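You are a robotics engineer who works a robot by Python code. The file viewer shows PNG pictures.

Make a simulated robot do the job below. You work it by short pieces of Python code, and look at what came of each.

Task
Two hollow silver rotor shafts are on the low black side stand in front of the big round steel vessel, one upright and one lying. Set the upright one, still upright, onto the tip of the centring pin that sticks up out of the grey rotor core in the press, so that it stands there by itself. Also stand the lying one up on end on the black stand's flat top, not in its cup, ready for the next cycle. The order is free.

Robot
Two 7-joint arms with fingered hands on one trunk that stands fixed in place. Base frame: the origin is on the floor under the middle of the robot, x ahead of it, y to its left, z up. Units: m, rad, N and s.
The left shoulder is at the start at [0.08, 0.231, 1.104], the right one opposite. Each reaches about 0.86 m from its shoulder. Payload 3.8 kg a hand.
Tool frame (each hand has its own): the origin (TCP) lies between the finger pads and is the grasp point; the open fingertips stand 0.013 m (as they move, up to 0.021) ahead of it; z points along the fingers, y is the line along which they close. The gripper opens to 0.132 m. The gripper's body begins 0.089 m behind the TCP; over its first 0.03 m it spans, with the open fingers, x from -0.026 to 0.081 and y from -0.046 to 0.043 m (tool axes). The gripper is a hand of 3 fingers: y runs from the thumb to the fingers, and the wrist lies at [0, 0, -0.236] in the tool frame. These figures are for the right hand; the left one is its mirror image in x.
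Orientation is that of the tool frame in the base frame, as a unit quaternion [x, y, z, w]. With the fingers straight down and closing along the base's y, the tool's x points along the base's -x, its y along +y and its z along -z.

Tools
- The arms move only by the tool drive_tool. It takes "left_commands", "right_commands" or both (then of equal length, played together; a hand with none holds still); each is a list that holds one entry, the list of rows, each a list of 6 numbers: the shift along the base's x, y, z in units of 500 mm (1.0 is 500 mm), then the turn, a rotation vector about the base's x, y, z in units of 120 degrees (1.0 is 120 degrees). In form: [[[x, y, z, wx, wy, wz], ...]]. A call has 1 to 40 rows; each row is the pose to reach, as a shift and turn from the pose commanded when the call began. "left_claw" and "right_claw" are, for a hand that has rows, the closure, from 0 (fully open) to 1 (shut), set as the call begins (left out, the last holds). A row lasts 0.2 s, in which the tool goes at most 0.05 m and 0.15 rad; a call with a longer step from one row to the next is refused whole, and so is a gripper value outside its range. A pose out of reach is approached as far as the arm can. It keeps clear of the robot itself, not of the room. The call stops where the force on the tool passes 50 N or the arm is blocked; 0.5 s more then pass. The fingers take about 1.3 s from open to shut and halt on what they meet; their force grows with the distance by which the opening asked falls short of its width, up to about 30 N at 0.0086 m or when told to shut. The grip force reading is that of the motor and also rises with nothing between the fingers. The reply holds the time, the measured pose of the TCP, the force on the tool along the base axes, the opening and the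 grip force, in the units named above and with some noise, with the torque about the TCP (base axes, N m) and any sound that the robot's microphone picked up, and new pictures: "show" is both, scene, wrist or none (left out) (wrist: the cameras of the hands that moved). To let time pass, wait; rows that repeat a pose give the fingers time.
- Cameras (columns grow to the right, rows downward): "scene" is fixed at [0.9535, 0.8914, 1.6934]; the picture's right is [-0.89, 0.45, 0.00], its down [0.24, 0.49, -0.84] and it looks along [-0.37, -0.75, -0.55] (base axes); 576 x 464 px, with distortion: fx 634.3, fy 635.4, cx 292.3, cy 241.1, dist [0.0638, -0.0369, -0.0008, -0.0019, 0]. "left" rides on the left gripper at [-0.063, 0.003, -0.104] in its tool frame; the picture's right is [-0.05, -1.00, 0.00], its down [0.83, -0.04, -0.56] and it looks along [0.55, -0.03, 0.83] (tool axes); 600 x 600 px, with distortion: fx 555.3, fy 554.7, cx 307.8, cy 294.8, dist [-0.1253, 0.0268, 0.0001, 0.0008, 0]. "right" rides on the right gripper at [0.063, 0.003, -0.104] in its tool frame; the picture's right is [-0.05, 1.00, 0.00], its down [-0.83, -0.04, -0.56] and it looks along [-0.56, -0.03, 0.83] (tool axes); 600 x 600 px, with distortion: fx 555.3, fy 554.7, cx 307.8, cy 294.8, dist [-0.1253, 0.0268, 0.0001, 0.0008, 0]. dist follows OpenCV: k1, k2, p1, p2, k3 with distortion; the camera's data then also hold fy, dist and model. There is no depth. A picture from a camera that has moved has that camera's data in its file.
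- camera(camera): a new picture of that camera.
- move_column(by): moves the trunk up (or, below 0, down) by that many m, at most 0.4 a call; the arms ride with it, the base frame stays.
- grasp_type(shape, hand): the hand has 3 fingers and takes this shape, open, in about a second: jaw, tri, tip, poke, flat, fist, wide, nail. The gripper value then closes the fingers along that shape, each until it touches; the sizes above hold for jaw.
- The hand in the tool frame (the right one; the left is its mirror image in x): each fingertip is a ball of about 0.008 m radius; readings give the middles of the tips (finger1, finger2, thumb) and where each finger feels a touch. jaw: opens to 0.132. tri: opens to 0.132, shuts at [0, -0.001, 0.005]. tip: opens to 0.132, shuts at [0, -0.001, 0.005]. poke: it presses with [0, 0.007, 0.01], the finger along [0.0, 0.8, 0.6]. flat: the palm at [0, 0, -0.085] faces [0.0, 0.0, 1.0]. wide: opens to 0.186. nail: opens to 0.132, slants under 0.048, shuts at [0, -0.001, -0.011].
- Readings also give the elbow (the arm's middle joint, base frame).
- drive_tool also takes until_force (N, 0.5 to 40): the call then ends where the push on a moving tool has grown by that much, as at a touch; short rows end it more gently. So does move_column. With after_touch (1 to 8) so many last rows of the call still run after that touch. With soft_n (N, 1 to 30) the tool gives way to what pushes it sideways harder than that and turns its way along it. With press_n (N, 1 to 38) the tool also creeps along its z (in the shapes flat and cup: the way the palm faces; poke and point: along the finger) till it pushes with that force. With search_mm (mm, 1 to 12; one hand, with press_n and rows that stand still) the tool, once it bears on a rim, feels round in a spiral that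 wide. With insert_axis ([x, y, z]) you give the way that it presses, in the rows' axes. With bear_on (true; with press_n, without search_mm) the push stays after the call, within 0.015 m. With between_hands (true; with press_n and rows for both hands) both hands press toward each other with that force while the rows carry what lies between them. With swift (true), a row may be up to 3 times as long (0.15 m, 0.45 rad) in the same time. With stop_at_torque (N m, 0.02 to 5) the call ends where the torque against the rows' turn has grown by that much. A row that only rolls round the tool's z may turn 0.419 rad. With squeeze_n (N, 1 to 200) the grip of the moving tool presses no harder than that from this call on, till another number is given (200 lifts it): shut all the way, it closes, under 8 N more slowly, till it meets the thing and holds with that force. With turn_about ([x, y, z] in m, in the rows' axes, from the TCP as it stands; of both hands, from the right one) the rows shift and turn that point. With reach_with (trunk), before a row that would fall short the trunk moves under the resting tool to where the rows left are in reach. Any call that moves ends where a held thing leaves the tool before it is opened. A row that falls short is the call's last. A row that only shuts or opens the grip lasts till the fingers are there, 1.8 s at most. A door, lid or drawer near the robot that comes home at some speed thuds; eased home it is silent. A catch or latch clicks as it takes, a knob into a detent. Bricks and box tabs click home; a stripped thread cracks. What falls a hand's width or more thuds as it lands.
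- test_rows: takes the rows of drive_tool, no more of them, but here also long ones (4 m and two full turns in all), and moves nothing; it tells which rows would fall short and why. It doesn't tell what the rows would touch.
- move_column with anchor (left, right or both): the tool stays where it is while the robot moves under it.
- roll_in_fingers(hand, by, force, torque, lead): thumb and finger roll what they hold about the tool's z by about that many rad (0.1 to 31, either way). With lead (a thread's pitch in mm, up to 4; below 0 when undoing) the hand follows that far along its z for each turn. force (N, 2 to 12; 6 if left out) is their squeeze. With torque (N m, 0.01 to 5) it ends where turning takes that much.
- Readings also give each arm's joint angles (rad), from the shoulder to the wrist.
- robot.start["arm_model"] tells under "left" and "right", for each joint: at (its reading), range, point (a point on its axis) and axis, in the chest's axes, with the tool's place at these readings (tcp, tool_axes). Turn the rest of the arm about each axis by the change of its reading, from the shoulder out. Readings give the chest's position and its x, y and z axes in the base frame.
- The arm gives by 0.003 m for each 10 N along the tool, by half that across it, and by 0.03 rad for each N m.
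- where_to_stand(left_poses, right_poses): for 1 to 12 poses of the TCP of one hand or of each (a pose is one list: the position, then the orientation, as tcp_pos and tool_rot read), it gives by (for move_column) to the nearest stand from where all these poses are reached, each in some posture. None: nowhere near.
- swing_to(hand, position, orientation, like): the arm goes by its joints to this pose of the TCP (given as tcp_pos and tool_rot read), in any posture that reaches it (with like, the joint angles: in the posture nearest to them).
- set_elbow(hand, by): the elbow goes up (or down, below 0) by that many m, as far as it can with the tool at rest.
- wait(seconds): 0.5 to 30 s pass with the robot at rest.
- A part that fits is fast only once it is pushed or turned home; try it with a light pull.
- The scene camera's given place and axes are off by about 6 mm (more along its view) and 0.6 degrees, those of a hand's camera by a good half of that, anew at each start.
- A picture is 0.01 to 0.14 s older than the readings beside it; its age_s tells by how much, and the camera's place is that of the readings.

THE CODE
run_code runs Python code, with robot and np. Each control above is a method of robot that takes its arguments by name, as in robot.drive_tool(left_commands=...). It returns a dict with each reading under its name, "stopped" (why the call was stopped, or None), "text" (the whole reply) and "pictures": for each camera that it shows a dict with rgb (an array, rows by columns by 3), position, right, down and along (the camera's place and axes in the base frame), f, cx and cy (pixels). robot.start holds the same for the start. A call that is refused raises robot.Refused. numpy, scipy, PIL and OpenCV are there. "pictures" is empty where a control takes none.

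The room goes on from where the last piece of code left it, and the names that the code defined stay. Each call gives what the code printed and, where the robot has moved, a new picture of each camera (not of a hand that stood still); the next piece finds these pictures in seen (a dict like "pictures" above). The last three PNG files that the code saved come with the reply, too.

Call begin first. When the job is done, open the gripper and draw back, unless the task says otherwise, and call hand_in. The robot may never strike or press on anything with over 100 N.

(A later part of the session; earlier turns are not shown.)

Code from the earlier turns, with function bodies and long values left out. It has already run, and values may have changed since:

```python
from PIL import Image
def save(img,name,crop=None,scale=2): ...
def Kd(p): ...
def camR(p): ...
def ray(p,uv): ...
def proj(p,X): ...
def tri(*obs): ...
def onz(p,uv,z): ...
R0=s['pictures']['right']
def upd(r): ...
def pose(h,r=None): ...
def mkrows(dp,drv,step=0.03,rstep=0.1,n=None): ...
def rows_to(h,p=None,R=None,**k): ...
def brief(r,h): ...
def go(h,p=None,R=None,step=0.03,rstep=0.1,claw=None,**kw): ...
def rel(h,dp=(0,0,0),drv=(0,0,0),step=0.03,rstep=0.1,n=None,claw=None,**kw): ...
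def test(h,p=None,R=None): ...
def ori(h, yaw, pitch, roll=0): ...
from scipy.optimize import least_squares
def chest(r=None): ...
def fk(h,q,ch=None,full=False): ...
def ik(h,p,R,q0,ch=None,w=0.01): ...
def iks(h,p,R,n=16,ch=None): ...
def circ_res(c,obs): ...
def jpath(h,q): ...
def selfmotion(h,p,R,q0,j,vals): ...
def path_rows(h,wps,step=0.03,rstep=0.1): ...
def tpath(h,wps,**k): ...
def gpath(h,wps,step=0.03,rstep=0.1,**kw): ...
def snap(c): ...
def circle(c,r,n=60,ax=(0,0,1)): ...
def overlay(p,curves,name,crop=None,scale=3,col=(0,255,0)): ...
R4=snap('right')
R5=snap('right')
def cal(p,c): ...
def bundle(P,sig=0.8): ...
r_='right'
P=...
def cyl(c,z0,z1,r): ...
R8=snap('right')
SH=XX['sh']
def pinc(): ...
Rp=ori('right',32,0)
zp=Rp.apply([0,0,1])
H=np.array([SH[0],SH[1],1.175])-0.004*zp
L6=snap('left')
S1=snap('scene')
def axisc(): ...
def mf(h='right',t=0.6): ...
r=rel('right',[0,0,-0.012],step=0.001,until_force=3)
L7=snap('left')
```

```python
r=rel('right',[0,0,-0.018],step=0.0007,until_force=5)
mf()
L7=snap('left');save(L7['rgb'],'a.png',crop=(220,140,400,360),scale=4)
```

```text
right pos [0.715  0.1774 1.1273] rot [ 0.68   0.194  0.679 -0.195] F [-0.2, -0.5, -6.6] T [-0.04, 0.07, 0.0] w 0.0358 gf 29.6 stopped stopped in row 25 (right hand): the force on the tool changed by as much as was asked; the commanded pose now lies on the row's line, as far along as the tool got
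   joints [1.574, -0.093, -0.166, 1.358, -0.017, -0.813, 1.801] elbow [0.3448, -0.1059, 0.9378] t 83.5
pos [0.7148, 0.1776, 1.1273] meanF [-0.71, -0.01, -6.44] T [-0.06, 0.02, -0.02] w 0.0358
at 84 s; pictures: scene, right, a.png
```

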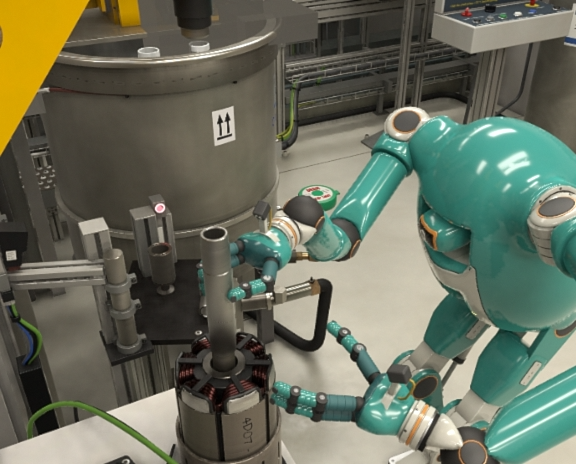

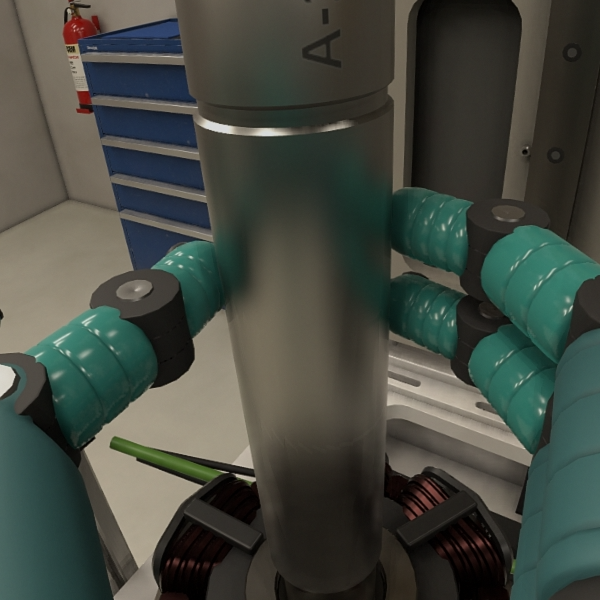

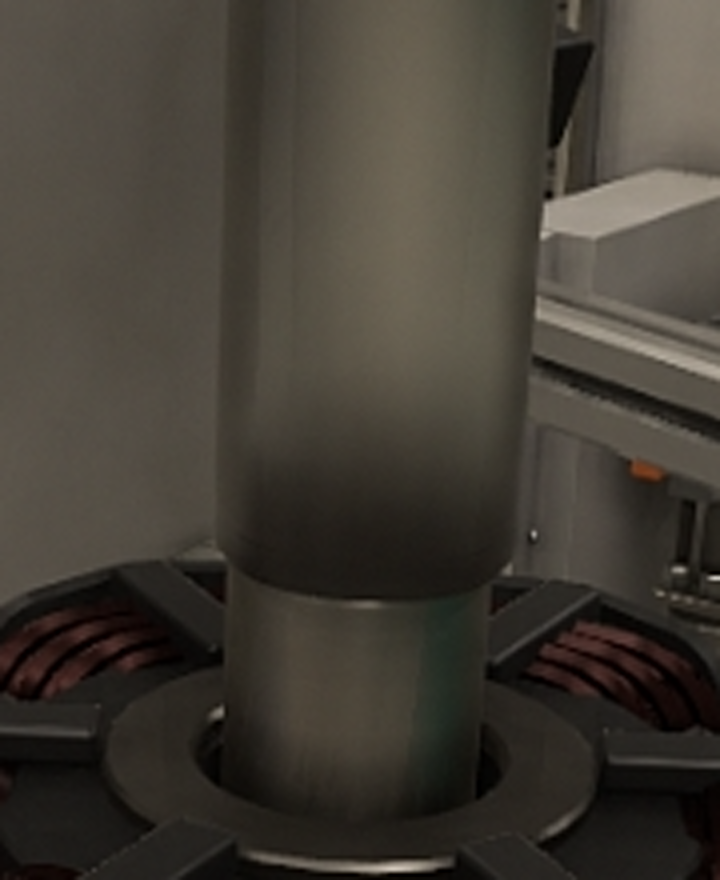

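```python
for i in range(5):
    r=upd(robot.drive_tool(right_commands=[mkrows(np.array([0,0,-0.0006]),np.zeros(3),n=2)]))
    r=mf()
    if r['right_mean force'][2]>-1.0: break
L7=snap('left');save(L7['rgb'],'a.png',crop=(220,140,400,360),scale=4)
```

```text
pos [0.7147, 0.1773, 1.1272] meanF [0.33, -0.35, -4.83] T [-0.04, 0.01, 0.01] w 0.0358
pos [0.7147, 0.1773, 1.1271] meanF [0.35, -0.33, -4.51] T [0.02, 0.04, 0.02] w 0.0358
pos [0.7147, 0.1773, 1.127] meanF [0.59, -1.04, -1.83] T [-0.02, 0.0, 0.0] w 0.0358
pos [0.7147, 0.1775, 1.1268] meanF [0.45, -1.91, 2.21] T [-0.06, -0.03, -0.01] w 0.0358
at 89 s; pictures: scene, right, a.png
```

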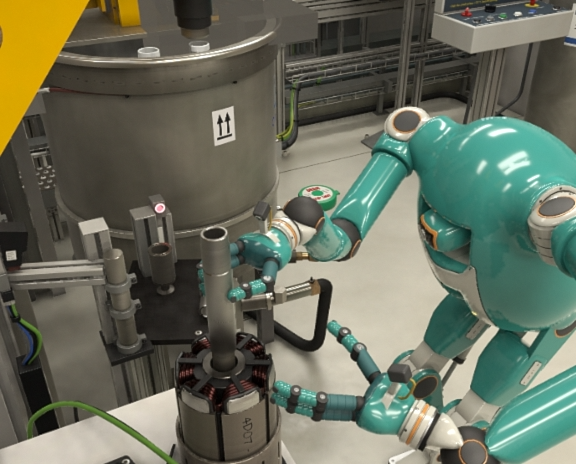

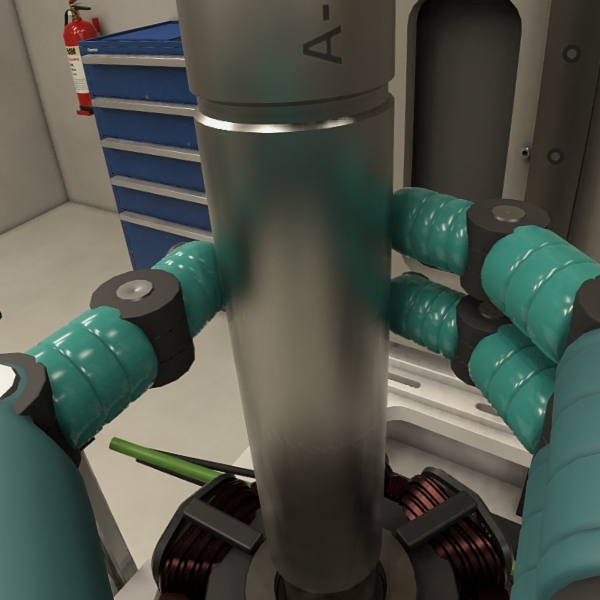

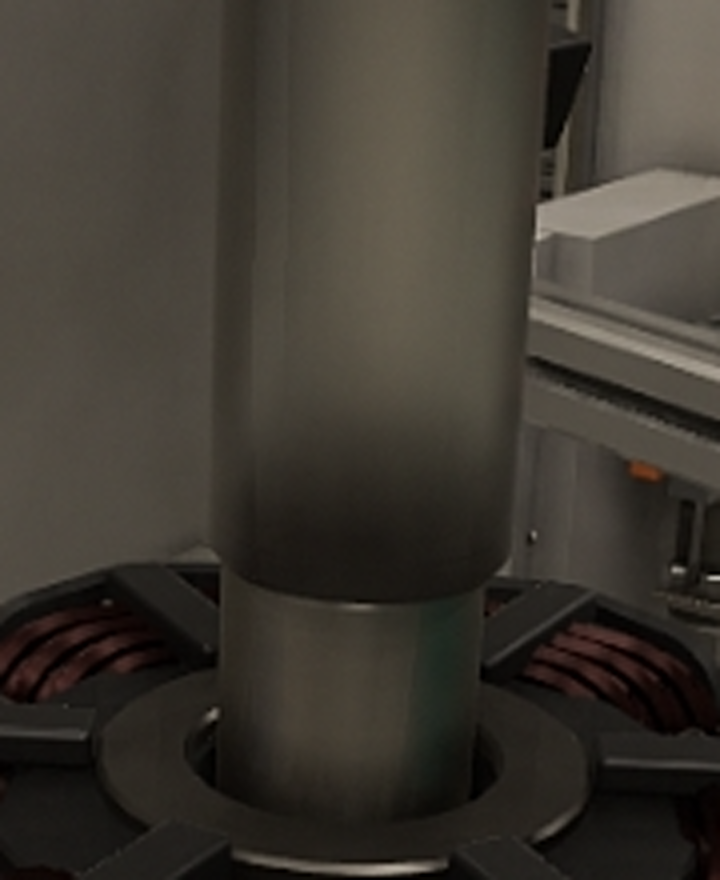

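```python
Z=[[0]*6]
for kw in [dict(right_claw=1.0,squeeze_n=10),dict(right_claw=1.0,squeeze_n=3),dict(right_claw=0.66),dict(right_claw=0.3)]:
    r=upd(robot.drive_tool(right_commands=[Z*5],**kw));print(kw,r['right_gripper_width'],r['right_grip_force'],r.get('right_mean force'),r['stopped'],r.get('right_touch'))
L8=snap('left');overlay(cal(L8,'left'),axisc(),'a.png',crop=(200,0,440,360),scale=3)
```

```text
{'right_claw': 1.0, 'squeeze_n': 10} 0.0354 10.4 [0.05, -1.84, 2.54] None [[0.0105, 0.0188, 0.0045], [-0.0121, 0.0192, 0.0045], [0.0007, -0.0208, 0.0037]]
{'right_claw': 1.0, 'squeeze_n': 3} 0.0366 3.1 [-0.59, -1.52, 2.34] None [[0.011, 0.0187, 0.0052], [-0.012, 0.019, 0.0047], [-0.0001, -0.0206, 0.0039]]
{'right_claw': 0.66} 0.0441 0.1 [0.08, -0.27, 0.23] None None
{'right_claw': 0.3} 0.0886 0.1 [-0.06, 0.23, -0.03] None None
at 96 s; pictures: scene, right, a.png
```

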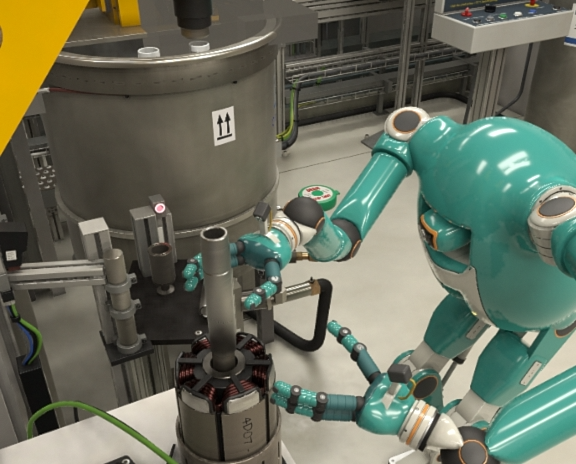

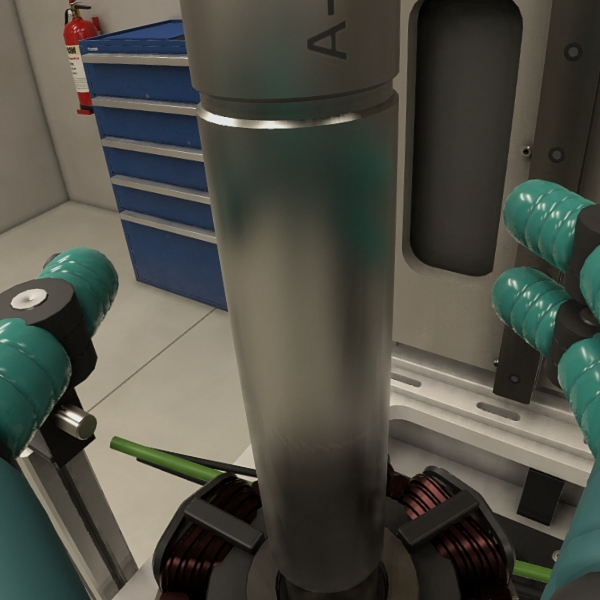

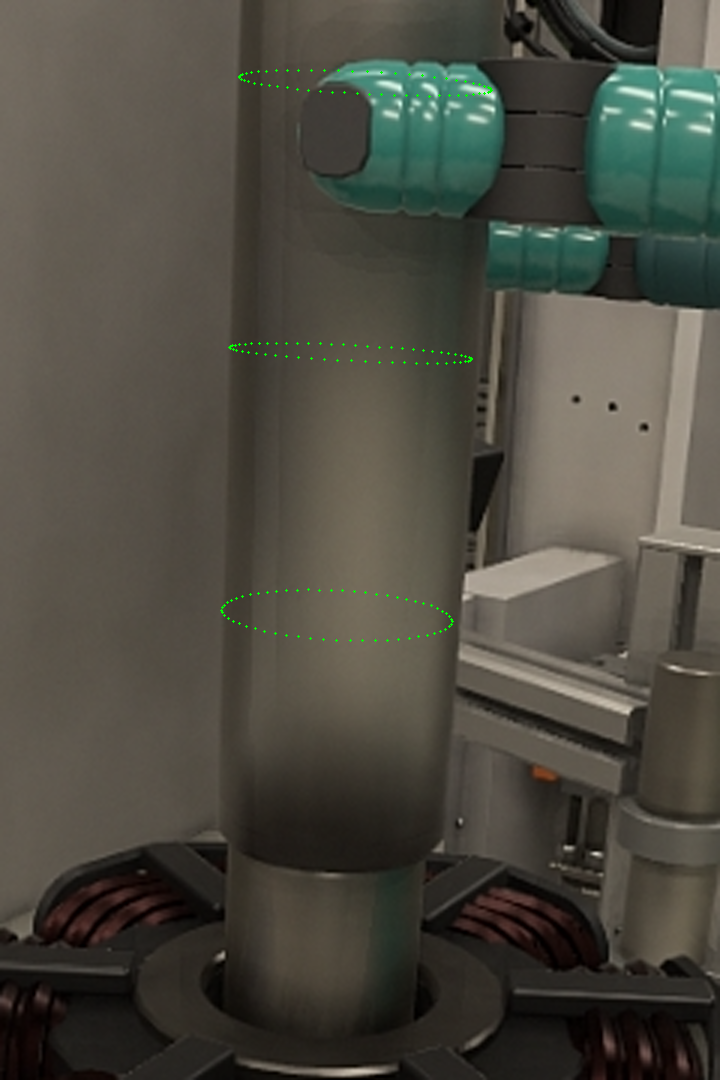

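```python
r=rel('right',-0.11*zp,step=0.012)
R11=snap('right')
r=gpath('left',[([0.58,0.40,1.14],ori('left',-50,0))],step=0.02,rstep=0.06)
```

```text
right pos [0.6208 0.12   1.1244] rot [ 0.679  0.195  0.68  -0.196] F [-0.5, -0.1, -0.2] T [-0.01, 0.0, 0.02] w 0.0886 gf 0.2 stopped None
   joints [1.333, -0.082, -0.23, 1.885, -0.024, -1.115, 1.759] elbow [0.3131, -0.1316, 0.8711] t 98.6
7 every row is in reach
left fingertips at the last pose, as now bent (base frame): [[0.64, 0.444, 1.151], [0.64, 0.444, 1.127], [0.525, 0.349, 1.139]]
left pos [0.5793 0.4    1.1395] rot [ 0.299  0.642 -0.299  0.64 ] F [0.4, -0.1, 0.3] T [-0.01, -0.01, -0.02] w 0.1319 gf 0.0 stopped None
   joints [1.782, 1.955, -1.47, 1.531, -2.749, -0.906, -0.157] elbow [0.1325, 0.5437, 1.1702] t 100.4
at 100 s; pictures: scene, right, left
```

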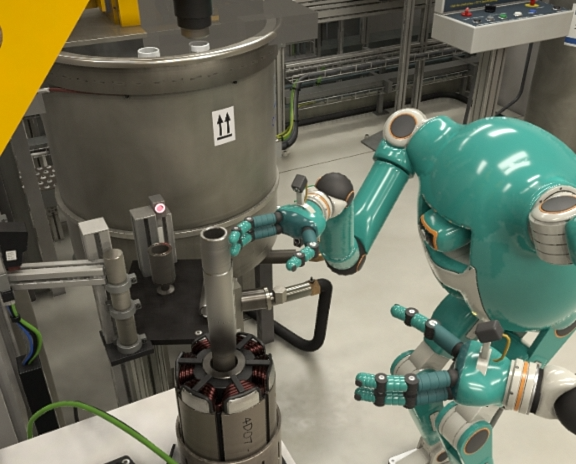

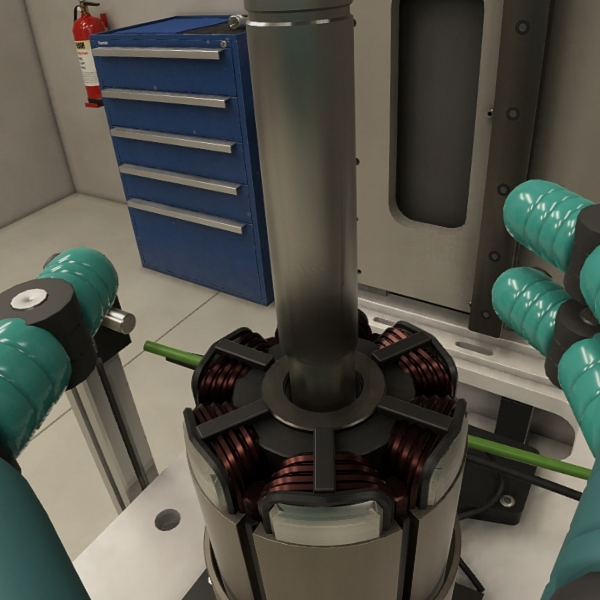

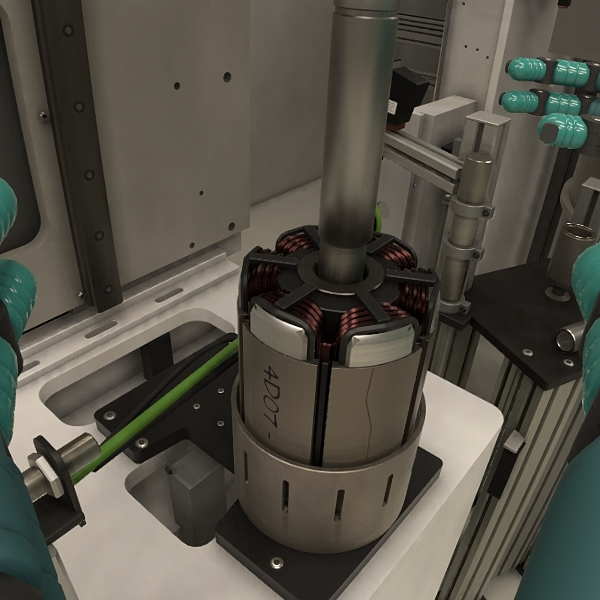

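```python
ZP=0.703
E1=onz(cal(R0,'right'),(154.5,221.5),ZP+0.0195);E2=onz(cal(R0,'right'),(305,267),ZP+0.0195)
print(E1,E2,np.linalg.norm(E1-E2));a=(E1-E2)/np.linalg.norm(E1-E2);yawS=np.degrees(np.arctan2(a[1],a[0]));M=(E1+E2)/2;print(yawS,M)
for k,uv in {'c1':(139,171),'c2':(364,251),'c3':(150,345),'c4':(265,378),'cupfoot':(204,303)}.items(): print(k,onz(cal(R0,'right'),uv,ZP))
print('grasp');o1=iks('right',M+[0,0,0.005],ori('right',yawS,90),n=40)
print('above');o2=iks('right',M+[0,0,0.2],ori('right',yawS,90),n=40)
for y in (-20,-45):
    print('final',y);o=iks('right',[0.59,-0.32,0.81],ori('right',y,0),n=40)
```

```text
[ 0.5189 -0.4523  0.7225] [ 0.5998 -0.2622  0.7225] 0.2066368116042589
-113.04530856247507 [ 0.5594 -0.3572  0.7225]
c1 [ 0.4562 -0.4643  0.703 ]
c2 [ 0.5909 -0.1808  0.703 ]
c3 [ 0.7366 -0.5107  0.703 ]
c4 [ 0.8144 -0.3396  0.703 ]
cupfoot [ 0.6633 -0.4134  0.703 ]
grasp
  margin 0.86 [ 1.71  1.29 -1.58  1.46 -1.47  1.15  0.94] elbow [ 0.31 -0.47  1.08]
  margin 0.82 [ 1.82  1.29 -1.75  1.46 -1.4   1.08  0.92] elbow [ 0.32 -0.46  1.1 ]
  margin 0.72 [ 1.5   1.27 -1.25  1.46 -1.6   1.29  0.94] elbow [ 0.3  -0.48  1.05]
  margin 0.61 [ 1.36  1.23 -1.01  1.45 -1.71  1.4   0.93] elbow [ 0.29 -0.48  1.02]
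  margin 0.58 [ 1.32  1.21 -0.94  1.45  1.4  -1.43 -2.22] elbow [ 0.29 -0.48  1.01]
  margin 0.46 [ 1.2   1.14 -0.72  1.45  1.28 -1.55 -2.24] elbow [ 0.28 -0.47  0.98]
above
  margin 0.47 [ 2.04  1.43 -1.5   1.51 -1.33  1.54  0.92] elbow [ 0.29 -0.48  1.16]
  margin 0.45 [ 2.36  0.05  1.96  1.5   1.35  1.54 -0.63] elbow [ 0.38 -0.12  1.16]
  margin 0.44 [ 2.46  0.11  2.12  1.5   1.22  1.42 -0.59] elbow [ 0.37 -0.13  1.19]
  margin 0.29 [ 2.56  0.18  2.28  1.5   1.08  1.3  -0.53] elbow [ 0.37 -0.14  1.23]
  margin 0.28 [ 2.56  1.34 -2.28  1.5  -1.03  1.26  0.8 ] elbow [ 0.28 -0.44  1.24]
  margin 0.24 [ 1.65  1.35 -0.9   1.5  -1.54  1.77  0.95] elbow [ 0.29 -0.48  1.1 ]
final -20
  margin 0.56 [ 0.41  0.17  0.    1.96  2.21  0.6  -0.58] elbow [ 0.08 -0.28  0.75]
  margin 0.55 [ 0.46  0.53 -0.28  1.96  2.2   0.92 -0.24] elbow [ 0.11 -0.39  0.78]
  margin 0.55 [ 0.46  0.56 -0.31  1.96  2.2   0.95 -0.22] elbow [ 0.11 -0.39  0.78]
  margin 0.55 [ 0.58  0.81 -0.56  1.97  2.28  1.18 -0.01] elbow [ 0.15 -0.45  0.83]
  margin 0.55 [ 0.6   0.83 -0.59  1.97  2.28  1.2   0.01] elbow [ 0.16 -0.45  0.84]
  margin 0.51 [ 0.72  0.97 -0.79  1.97  2.35  1.34  0.14] elbow [ 0.19 -0.47  0.87]
final -45
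  margin 0.53 [ 0.62  0.12 -0.17  1.74  1.82  1.17 -0.32] elbow [ 0.15 -0.25  0.75]
  margin 0.52 [ 0.72  0.43 -0.46  1.75  2.06  1.49 -0.19] elbow [ 0.19 -0.34  0.78]
  margin 0.48 [ 0.62  0.08 -0.12  1.74  1.78  1.12 -0.33] elbow [ 0.14 -0.24  0.75]
  margin 0.33 [ 0.61 -0.07  0.01  1.74  1.68  0.96 -0.36] elbow [ 0.13 -0.2   0.75]
  margin 0.26 [ 0.87  0.66 -0.77  1.76  2.29  1.74 -0.02] elbow [ 0.24 -0.39  0.83]
  margin 0.23 [ 0.9   0.69 -0.81  1.76  2.33  1.78  0.01] elbow [ 0.24 -0.39  0.83]
at 100 s; pictures: none, as the robot has not moved
```

```python
r=gpath('right',[([0.61,0.0,1.14],ori('right',22,0)),([0.63,-0.28,1.14],ori('right',0,0))],step=0.035)
r=gpath('right',[([0.63,-0.28,1.14],ori('right',0,0,-90)),([0.63,-0.28,1.14],ori('right',0,0,-178))],rstep=0.14)
```

```text
13 every row is in reach
right fingertips at the last pose, as now bent (base frame): [[0.635, -0.334, 1.152], [0.635, -0.335, 1.128], [0.634, -0.226, 1.14]]
right pos [ 0.6272 -0.2809  1.1425] rot [0.707 0.001 0.707 0.002] F [-0.7, 0.9, -0.6] T [-0.03, 0.03, 0.0] w 0.0886 gf 0.0 stopped None
   joints [1.164, 0.34, 0.34, 2.248, 0.15, -1.408, 1.618] elbow [0.3152, -0.2897, 0.8552] t 103.6
23 every row is in reach
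right fingertips at the last pose, as now bent (base frame): [[0.638, -0.225, 1.128], [0.638, -0.226, 1.152], [0.637, -0.335, 1.136]]
right pos [ 0.6334 -0.2812  1.1361] rot [0.015 0.706 0.012 0.708] F [-0.9, 0.4, 0.1] T [0.03, 0.03, -0.03] w 0.0886 gf 0.0 stopped None
   joints [1.25, 1.473, -0.494, 2.239, 0.236, -1.105, -0.19] elbow [0.2354, -0.525, 1.0722] t 108.6
at 109 s; pictures: scene, right
```

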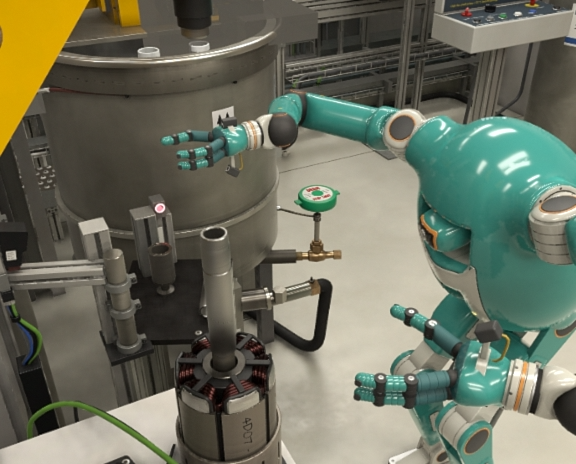

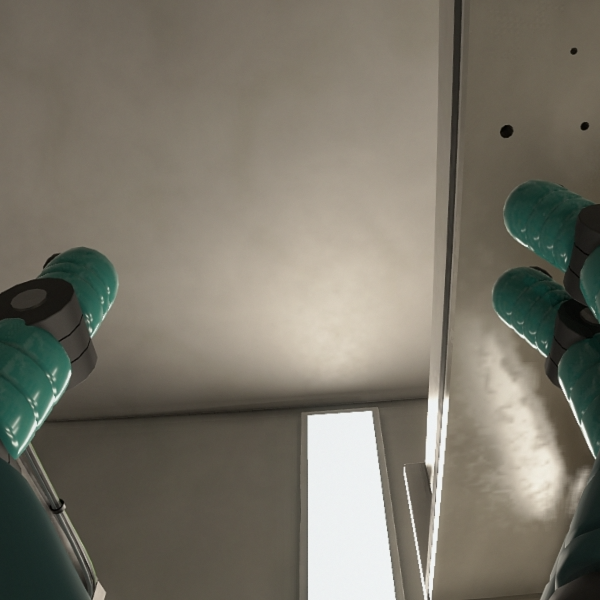

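```python
Rs=ori('right',yawS,90)
r=gpath('right',[([0.57,-0.32,0.96],ori('right',200,90)),([M[0],M[1],0.90],Rs)],rstep=0.1)
R12=snap('right');save(R12['rgb'],'a.png',scale=2)
```

```text
26 every row is in reach
right fingertips at the last pose, as now bent (base frame): [[0.504, -0.346, 0.897], [0.514, -0.324, 0.897], [0.61, -0.377, 0.898]]
right pos [ 0.5595 -0.3565  0.9017] rot [-0.554  0.833  0.002  0.   ] F [-0.6, -0.4, -0.7] T [-0.01, 0.02, -0.01] w 0.0886 gf 0.0 stopped None
   joints [1.639, 1.356, -0.929, 1.511, 1.602, -1.728, -2.196] elbow [0.2919, -0.4866, 1.0912] t 114.3
at 114 s; pictures: scene, right, left, a.png
```

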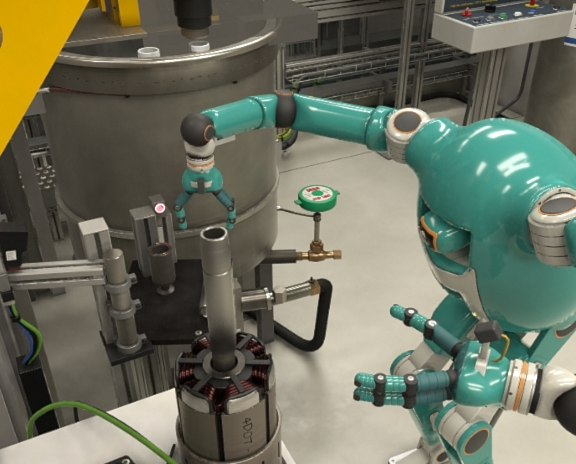

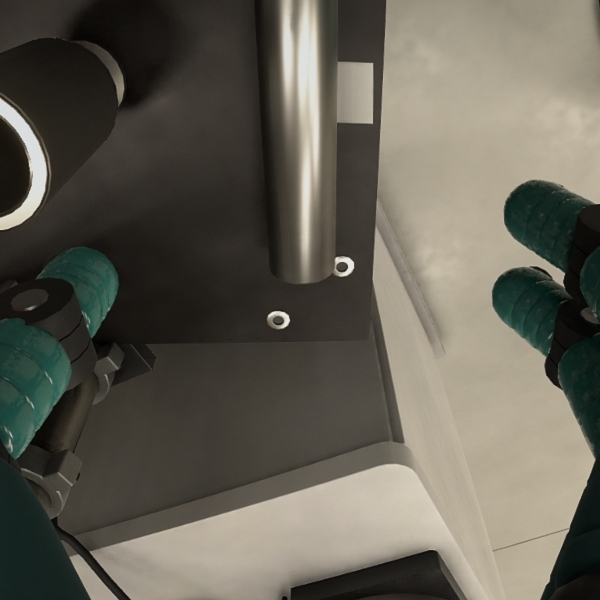

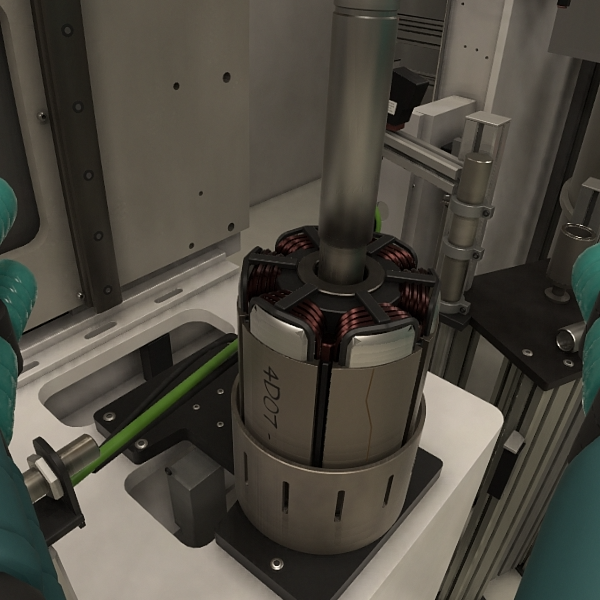

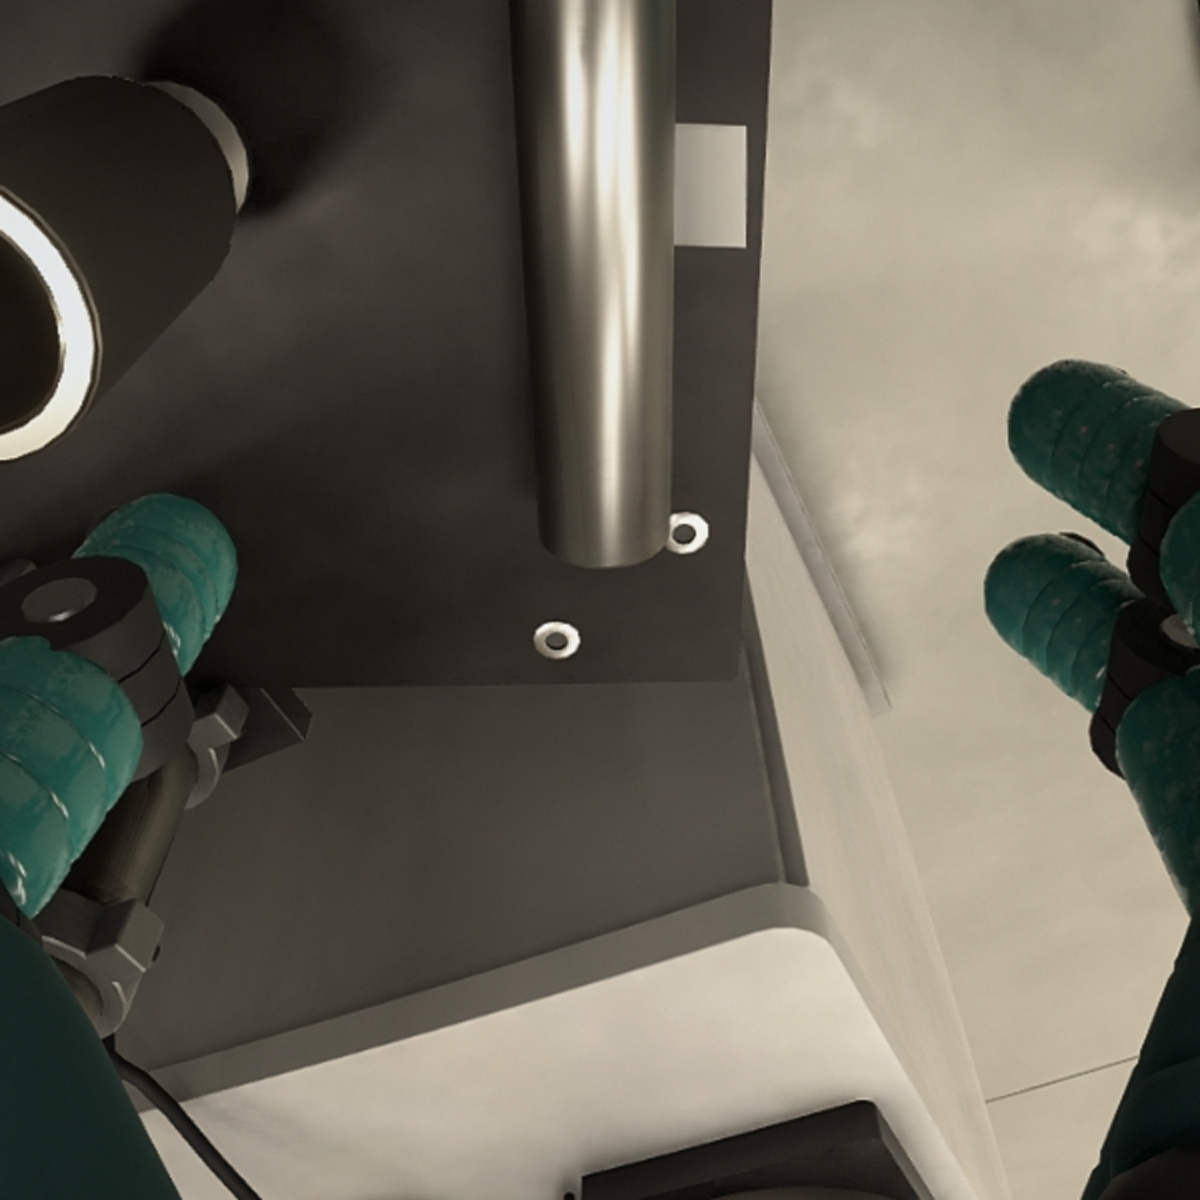

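```python
P['A']+=[(r_,R12,(343,266.3))];P['B']+=[(r_,R12,(278,319.5))]
XX=bundle(P)
def linedist(p,uv,c,ax):
    o,v=ray(p,uv);n=np.cross(v,ax);return abs((c-o)@n)/np.linalg.norm(n)
edges=[(R12,(256.5,20)),(R12,(262.3,140)),(R12,(269.3,255)),(R12,(338,20)),(R12,(337,100)),(R12,(335.5,240)),
 (R5,(50,385)),(R5,(200,385)),(R5,(60,474.5)),(R5,(200,478.5)),(R4,(80,491)),(R4,(250,488.5)),(R4,(100,574.5)),(R4,(240,573))]
def f(x):
    ax=np.array([np.cos(x[2]),np.sin(x[2]),0]);c=M+np.array([0.92,-0.39,0])*x[0]+[0,0,x[1]]
    return [linedist(cal(p,'right'),uv,c,ax)-x[3] for p,uv in edges]
o=least_squares(f,[0,0,np.radians(yawS),0.019]);print(o.x,np.degrees(o.x[2]),o.fun)
a=np.array([np.cos(o.x[2]),np.sin(o.x[2]),0]);M2=M+np.array([0.92,-0.39,0])*o.x[0]+[0,0,o.x[1]];yawS=np.degrees(o.x[2]);rad=o.x[3];print(M2)
cs=[circle(M2+a*t,rad,ax=a) for t in (-0.104,-0.05,0,0.05,0.104)]
overlay(cal(R12,'right'),cs,'a.png',crop=(200,0,400,350),scale=3)
overlay(cal(R5,'right'),cs,'b.png',crop=(0,340,350,540),scale=3)
Rs=ori('right',yawS,90)
for yf in (-20,-40):
    tpath('right',[([0.56,-0.33,0.95],Rs),([0.58,-0.30,0.92],ori('right',yf,0)),([0.615,-0.30,0.81],ori('right',yf,0))])
```

```text
D [ 0.5218 -0.4785  0.7092] [-0.2 -0.  -0.3  0.1 -0.1  0.2  0.3 -0.2]
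C [ 0.5062 -0.4259  0.7065] [-0.1  0.2 -0.4  0.1  0.3  0.1 -0.6 -0.9]
top [ 0.541  -0.4934  0.9125] [-0.2  0.4  0.5 -0.2 -0.4  0.2  1.4  0.3]
cup [ 0.6639 -0.413   0.8284] [ 0.   0.  -1.5 -3.6  0.2  0.5  0.4 -0.   0.5  0.4  1.9  1.1]
A [ 0.589  -0.2436  0.7029] [-0.3 -0.1  0.3 -0.1 -0.5 -0.5 -0.1 -0.1  0.3 -0.2]
B [ 0.646  -0.224   0.7024] [-0.4 -0.2  0.3 -0.2 -1.  -0.2 -0.  -0.5  0.4 -0.3]
cyl [ 0.7967 -0.252   0.9519] [-0.3  0.2 -0.3  0.4 -0.3  0.1  2.1 -2.2 -1.5  0.9  0.5  0.7]
sh [0.7192 0.1804 1.0149] [ 0.2 -0.7 -0.9  1.5  0.9 -0.   0.3  0. ]
right [ 0.0003 -0.0055 -0.0044 -0.0068 -0.0002  0.0064]
left [ 0.0004 -0.0009  0.0023  0.0046  0.0033  0.0052]
scene [ 0.0011  0.0008  0.0047  0.0012 -0.0019  0.0038]
[ 0.0044 -0.0007 -2.0079  0.0196] -115.04676451823116 [-0.0004  0.     -0.     -0.0002 -0.0003 -0.0002  0.0003  0.0007  0.0001
 -0.0001 -0.0003 -0.0003  0.0006  0.    ]
[ 0.5634 -0.3589  0.7218]
28 every row is in reach
right fingertips at the last pose, as now bent (base frame): [[0.601, -0.352, 0.822], [0.601, -0.352, 0.798], [0.637, -0.249, 0.81]]
26 every row is in reach
right fingertips at the last pose, as now bent (base frame): [[0.583, -0.344, 0.822], [0.584, -0.344, 0.798], [0.653, -0.26, 0.81]]
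at 114 s; pictures: scene, a.png, b.png
```

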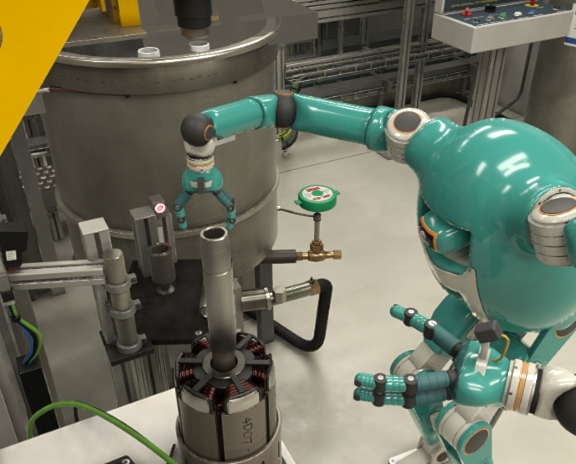

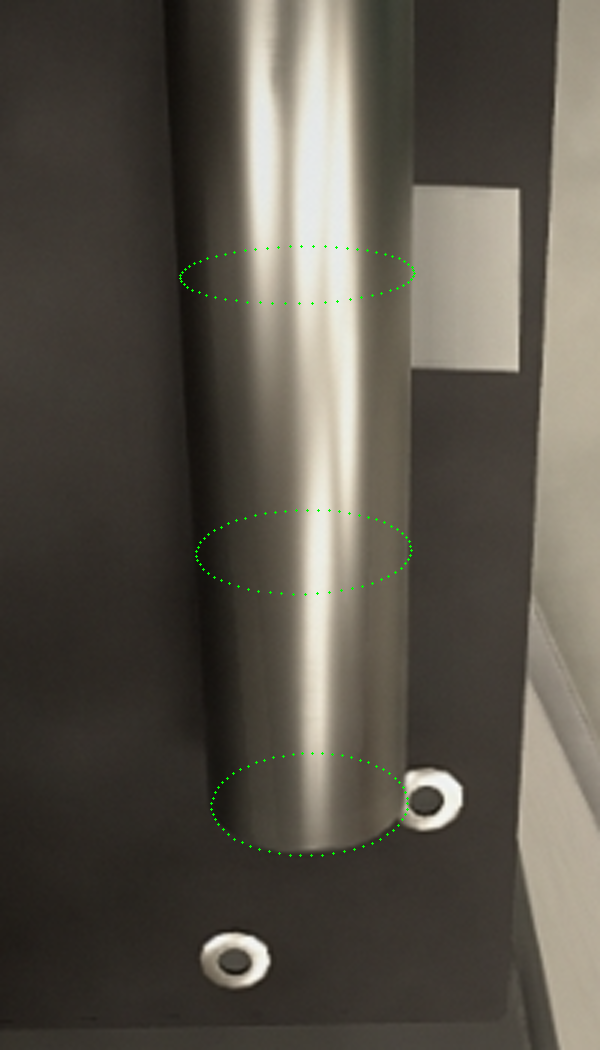

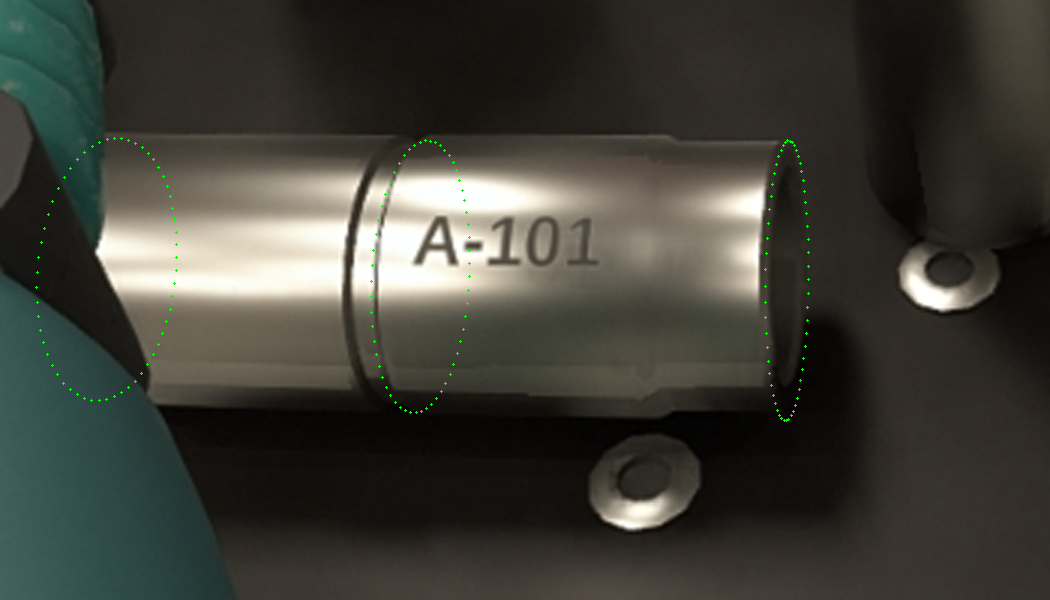

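```python
r=gpath('right',[([M2[0],M2[1],0.86],Rs),([M2[0],M2[1],0.775],Rs)],step=0.015,right_claw=0.45,until_force=8)
R13=snap('right');overlay(cal(R13,'right'),cs,'a.png',scale=1.5)
S2=snap('scene');save(S2['rgb'],'b.png',crop=(120,170,280,330),scale=5)
```

```text
9 every row is in reach
right fingertips at the last pose, as now bent (base frame): [[0.509, -0.346, 0.77], [0.519, -0.324, 0.77], [0.613, -0.381, 0.771]]
right pos [ 0.5625 -0.3577  0.7737] rot [-0.537  0.843 -0.001 -0.001] F [-0.3, -0.2, 0.5] T [0.0, 0.0, 0.0] w 0.0734 gf 0.1 stopped None
   joints [1.436, 1.271, -0.997, 1.475, 1.482, -1.478, -2.175] elbow [0.2941, -0.4802, 1.0409] t 120.0
at 120 s; pictures: scene, right, a.png, b.png
```

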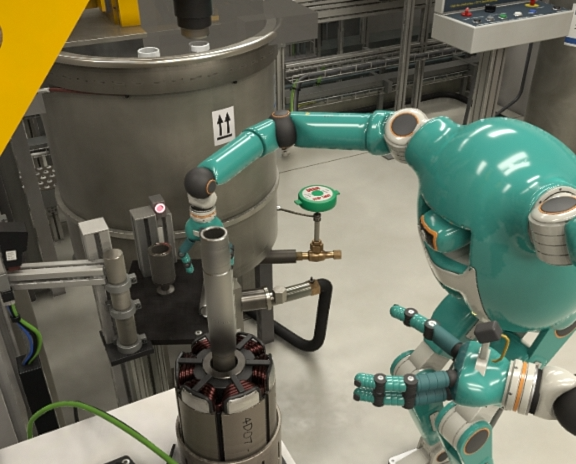

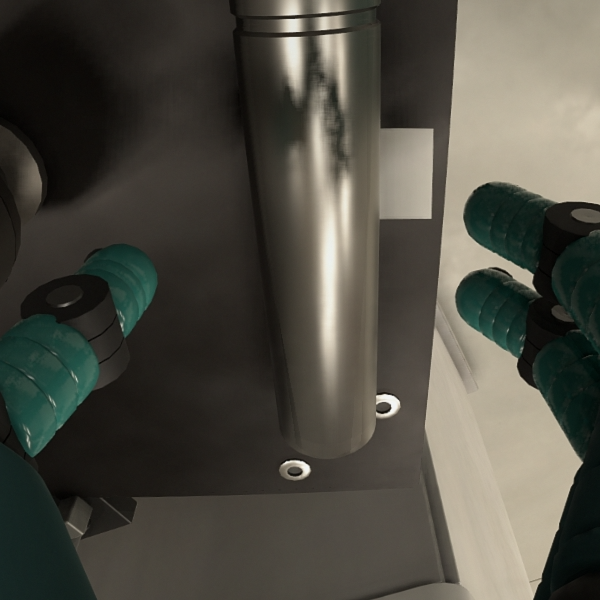

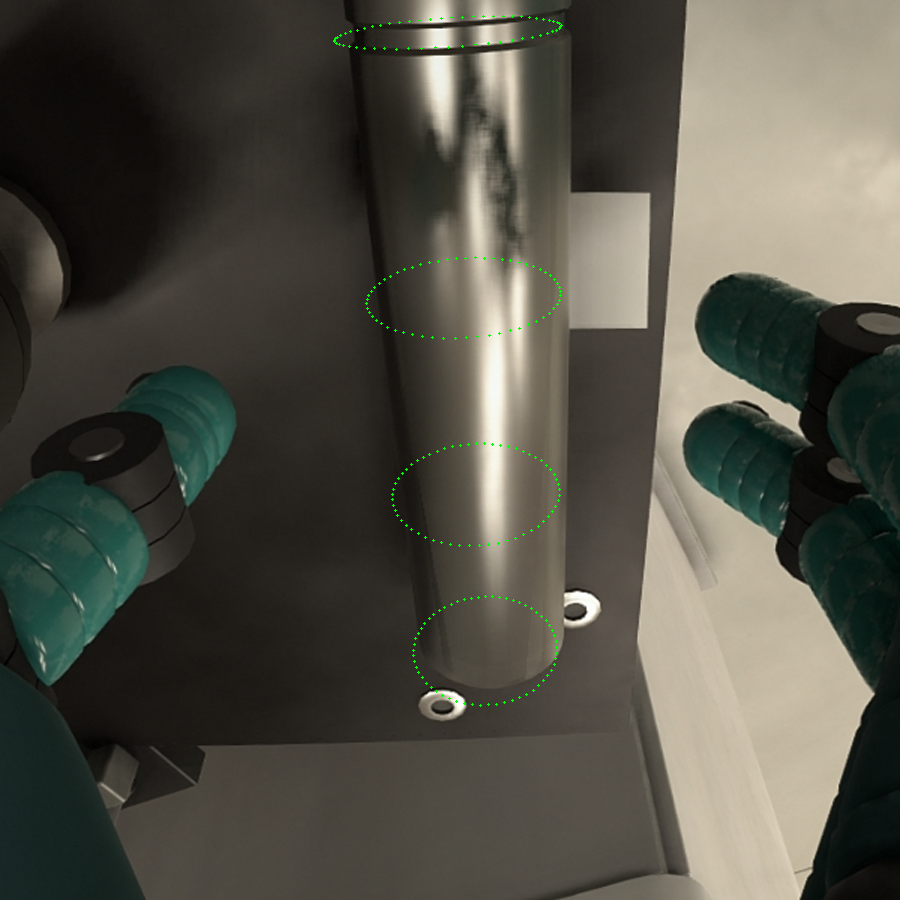

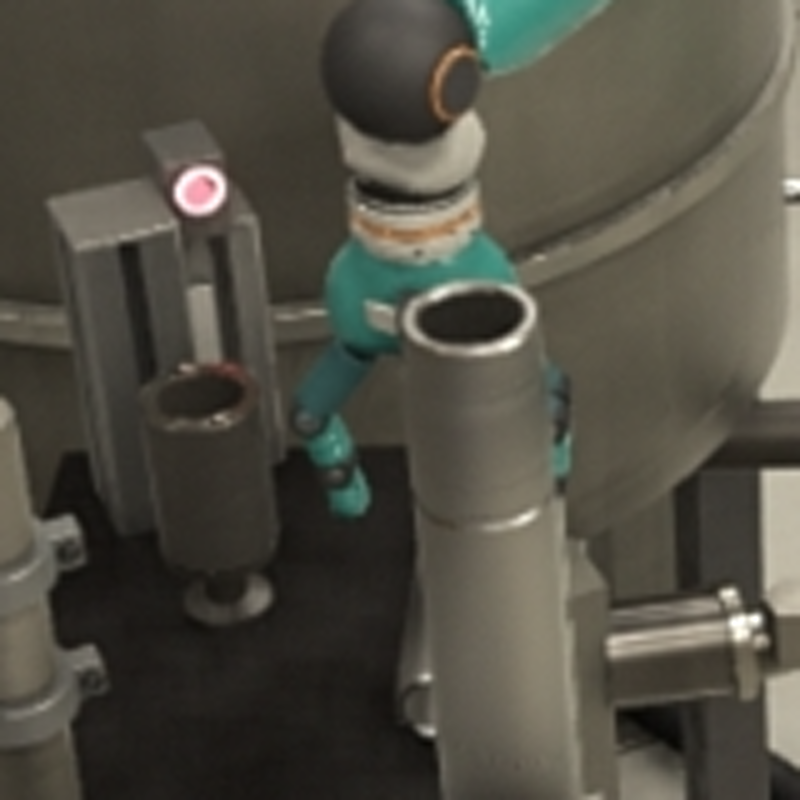

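```python
G2=np.array([M2[0],M2[1],0.7255])+Rs.apply([0.001,0.0012,0])
r=gpath('right',[(G2+[0,0,0.03],Rs),(G2,Rs)],step=0.006,until_force=5)
r=upd(robot.drive_tool(right_commands=[Z*5],right_claw=0.6));brief(r,'right')
R14=snap('right')
Image.fromarray(np.hstack([R14['rgb'],R8['rgb']])).save('a.png')
```

```text
10 every row is in reach
right fingertips at the last pose, as now bent (base frame): [[0.517, -0.352, 0.722], [0.528, -0.33, 0.722], [0.604, -0.379, 0.723]]
right pos [ 0.5622 -0.3595  0.7266] rot [-0.536  0.844 -0.001 -0.001] F [0.1, -0.3, -0.4] T [-0.04, 0.03, 0.04] w 0.0734 gf 0.0 stopped None
   joints [1.368, 1.227, -1.014, 1.435, 1.436, -1.398, -2.189] elbow [0.2946, -0.4784, 1.0168] t 122.4
right pos [ 0.5624 -0.3594  0.7268] rot [-0.537  0.843 -0.001 -0.001] F [0.3, 0.0, -0.7] T [0.02, 0.02, 0.0] w 0.0519 gf 0.0 stopped None
   joints [1.368, 1.227, -1.014, 1.436, 1.436, -1.398, -2.189] elbow [0.2946, -0.4784, 1.0168] t 124.1
at 124 s; pictures: scene, right, left, a.png
```

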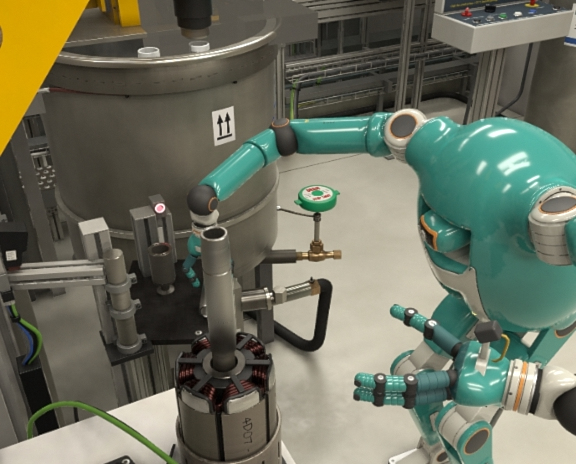

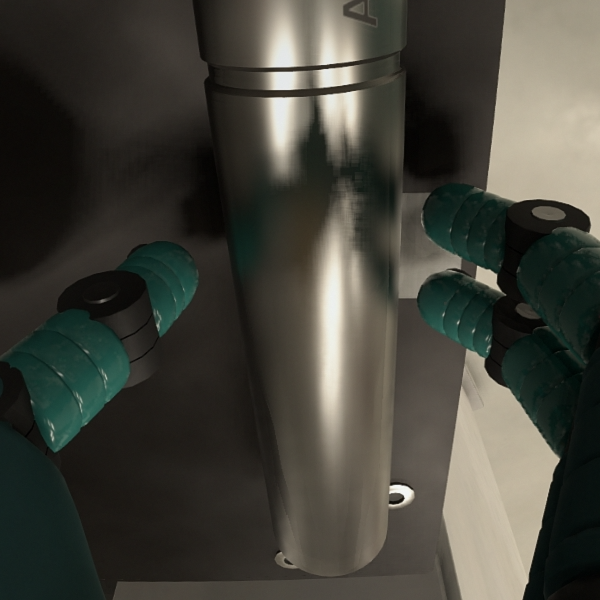

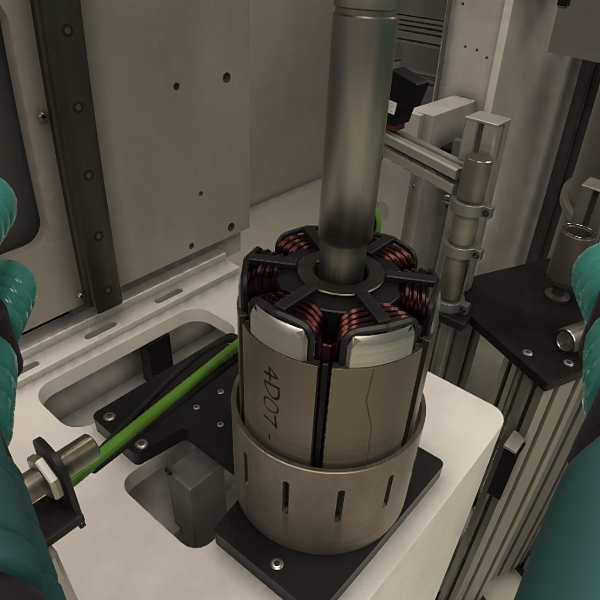

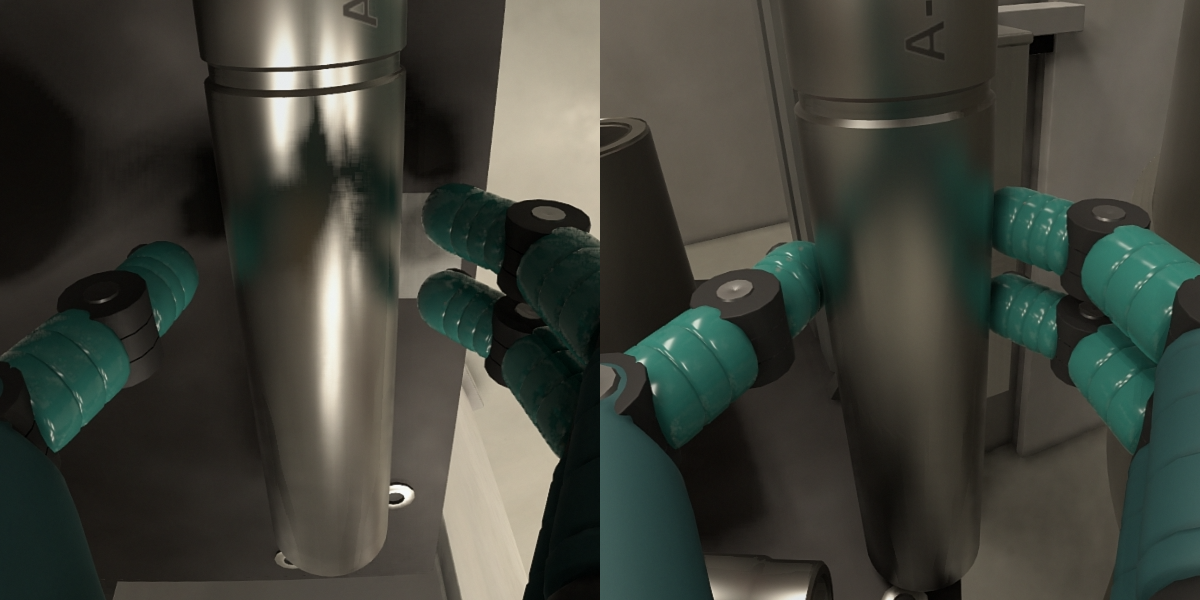

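```python
r=rel('right',Rs.apply([-0.001,0.0018,0.002]),n=3)
r=upd(robot.drive_tool(right_commands=[Z*8],right_claw=1.0,squeeze_n=5));brief(r,'right');print(r['right_fingertips'],r.get('right_touch'))
r=upd(robot.drive_tool(right_commands=[Z*5],right_claw=1.0,squeeze_n=200));brief(r,'right');print(r['right_fingertips'],r.get('right_touch'),r['right_mean force'])
R15=snap('right')
Image.fromarray(np.hstack([R15['rgb'],R8['rgb']])).save('a.png')
```

```text
right pos [ 0.5603 -0.3584  0.7244] rot [-0.537  0.843 -0.001 -0.001] F [0.9, -0.3, 0.0] T [0.02, 0.02, 0.03] w 0.0519 gf 0.0 stopped None
   joints [1.365, 1.227, -1.014, 1.443, 1.433, -1.395, -2.18] elbow [0.2929, -0.4806, 1.0144] t 125.0
right pos [ 0.5605 -0.3585  0.7243] rot [-0.537  0.843 -0.001 -0.001] F [0.5, 0.5, -0.7] T [-0.01, -0.01, 0.0] w 0.0351 gf 5.5 stopped None
   joints [1.363, 1.227, -1.014, 1.445, 1.431, -1.395, -2.18] elbow [0.2928, -0.4772, 1.0167] t 127.6
[[0.012, 0.0273, 0.0053], [-0.0122, 0.0267, 0.0047], [-0.0003, -0.0259, 0.0043]] [[0.0123, 0.0205, 0.0052], [-0.0119, 0.021, 0.0052], [0.0003, -0.0198, 0.0033]]
right pos [ 0.5615 -0.3588  0.7239] rot [-0.537  0.843 -0.001 -0.001] F [0.8, 0.3, -0.4] T [-0.01, -0.02, -0.02] w 0.0339 gf 29.9 stopped None
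   joints [1.363, 1.227, -1.014, 1.443, 1.431, -1.393, -2.18] elbow [0.2921, -0.4798, 1.0184] t 129.2
[[0.0123, 0.0271, 0.005], [-0.0118, 0.0266, 0.0052], [-0.0001, -0.0253, 0.0036]] [[0.0126, 0.0214, 0.0049], [-0.0119, 0.0201, 0.0049], [-0.0005, -0.0185, 0.0041]] [1.21, -0.33, -0.31]
at 129 s; pictures: scene, right, a.png
```

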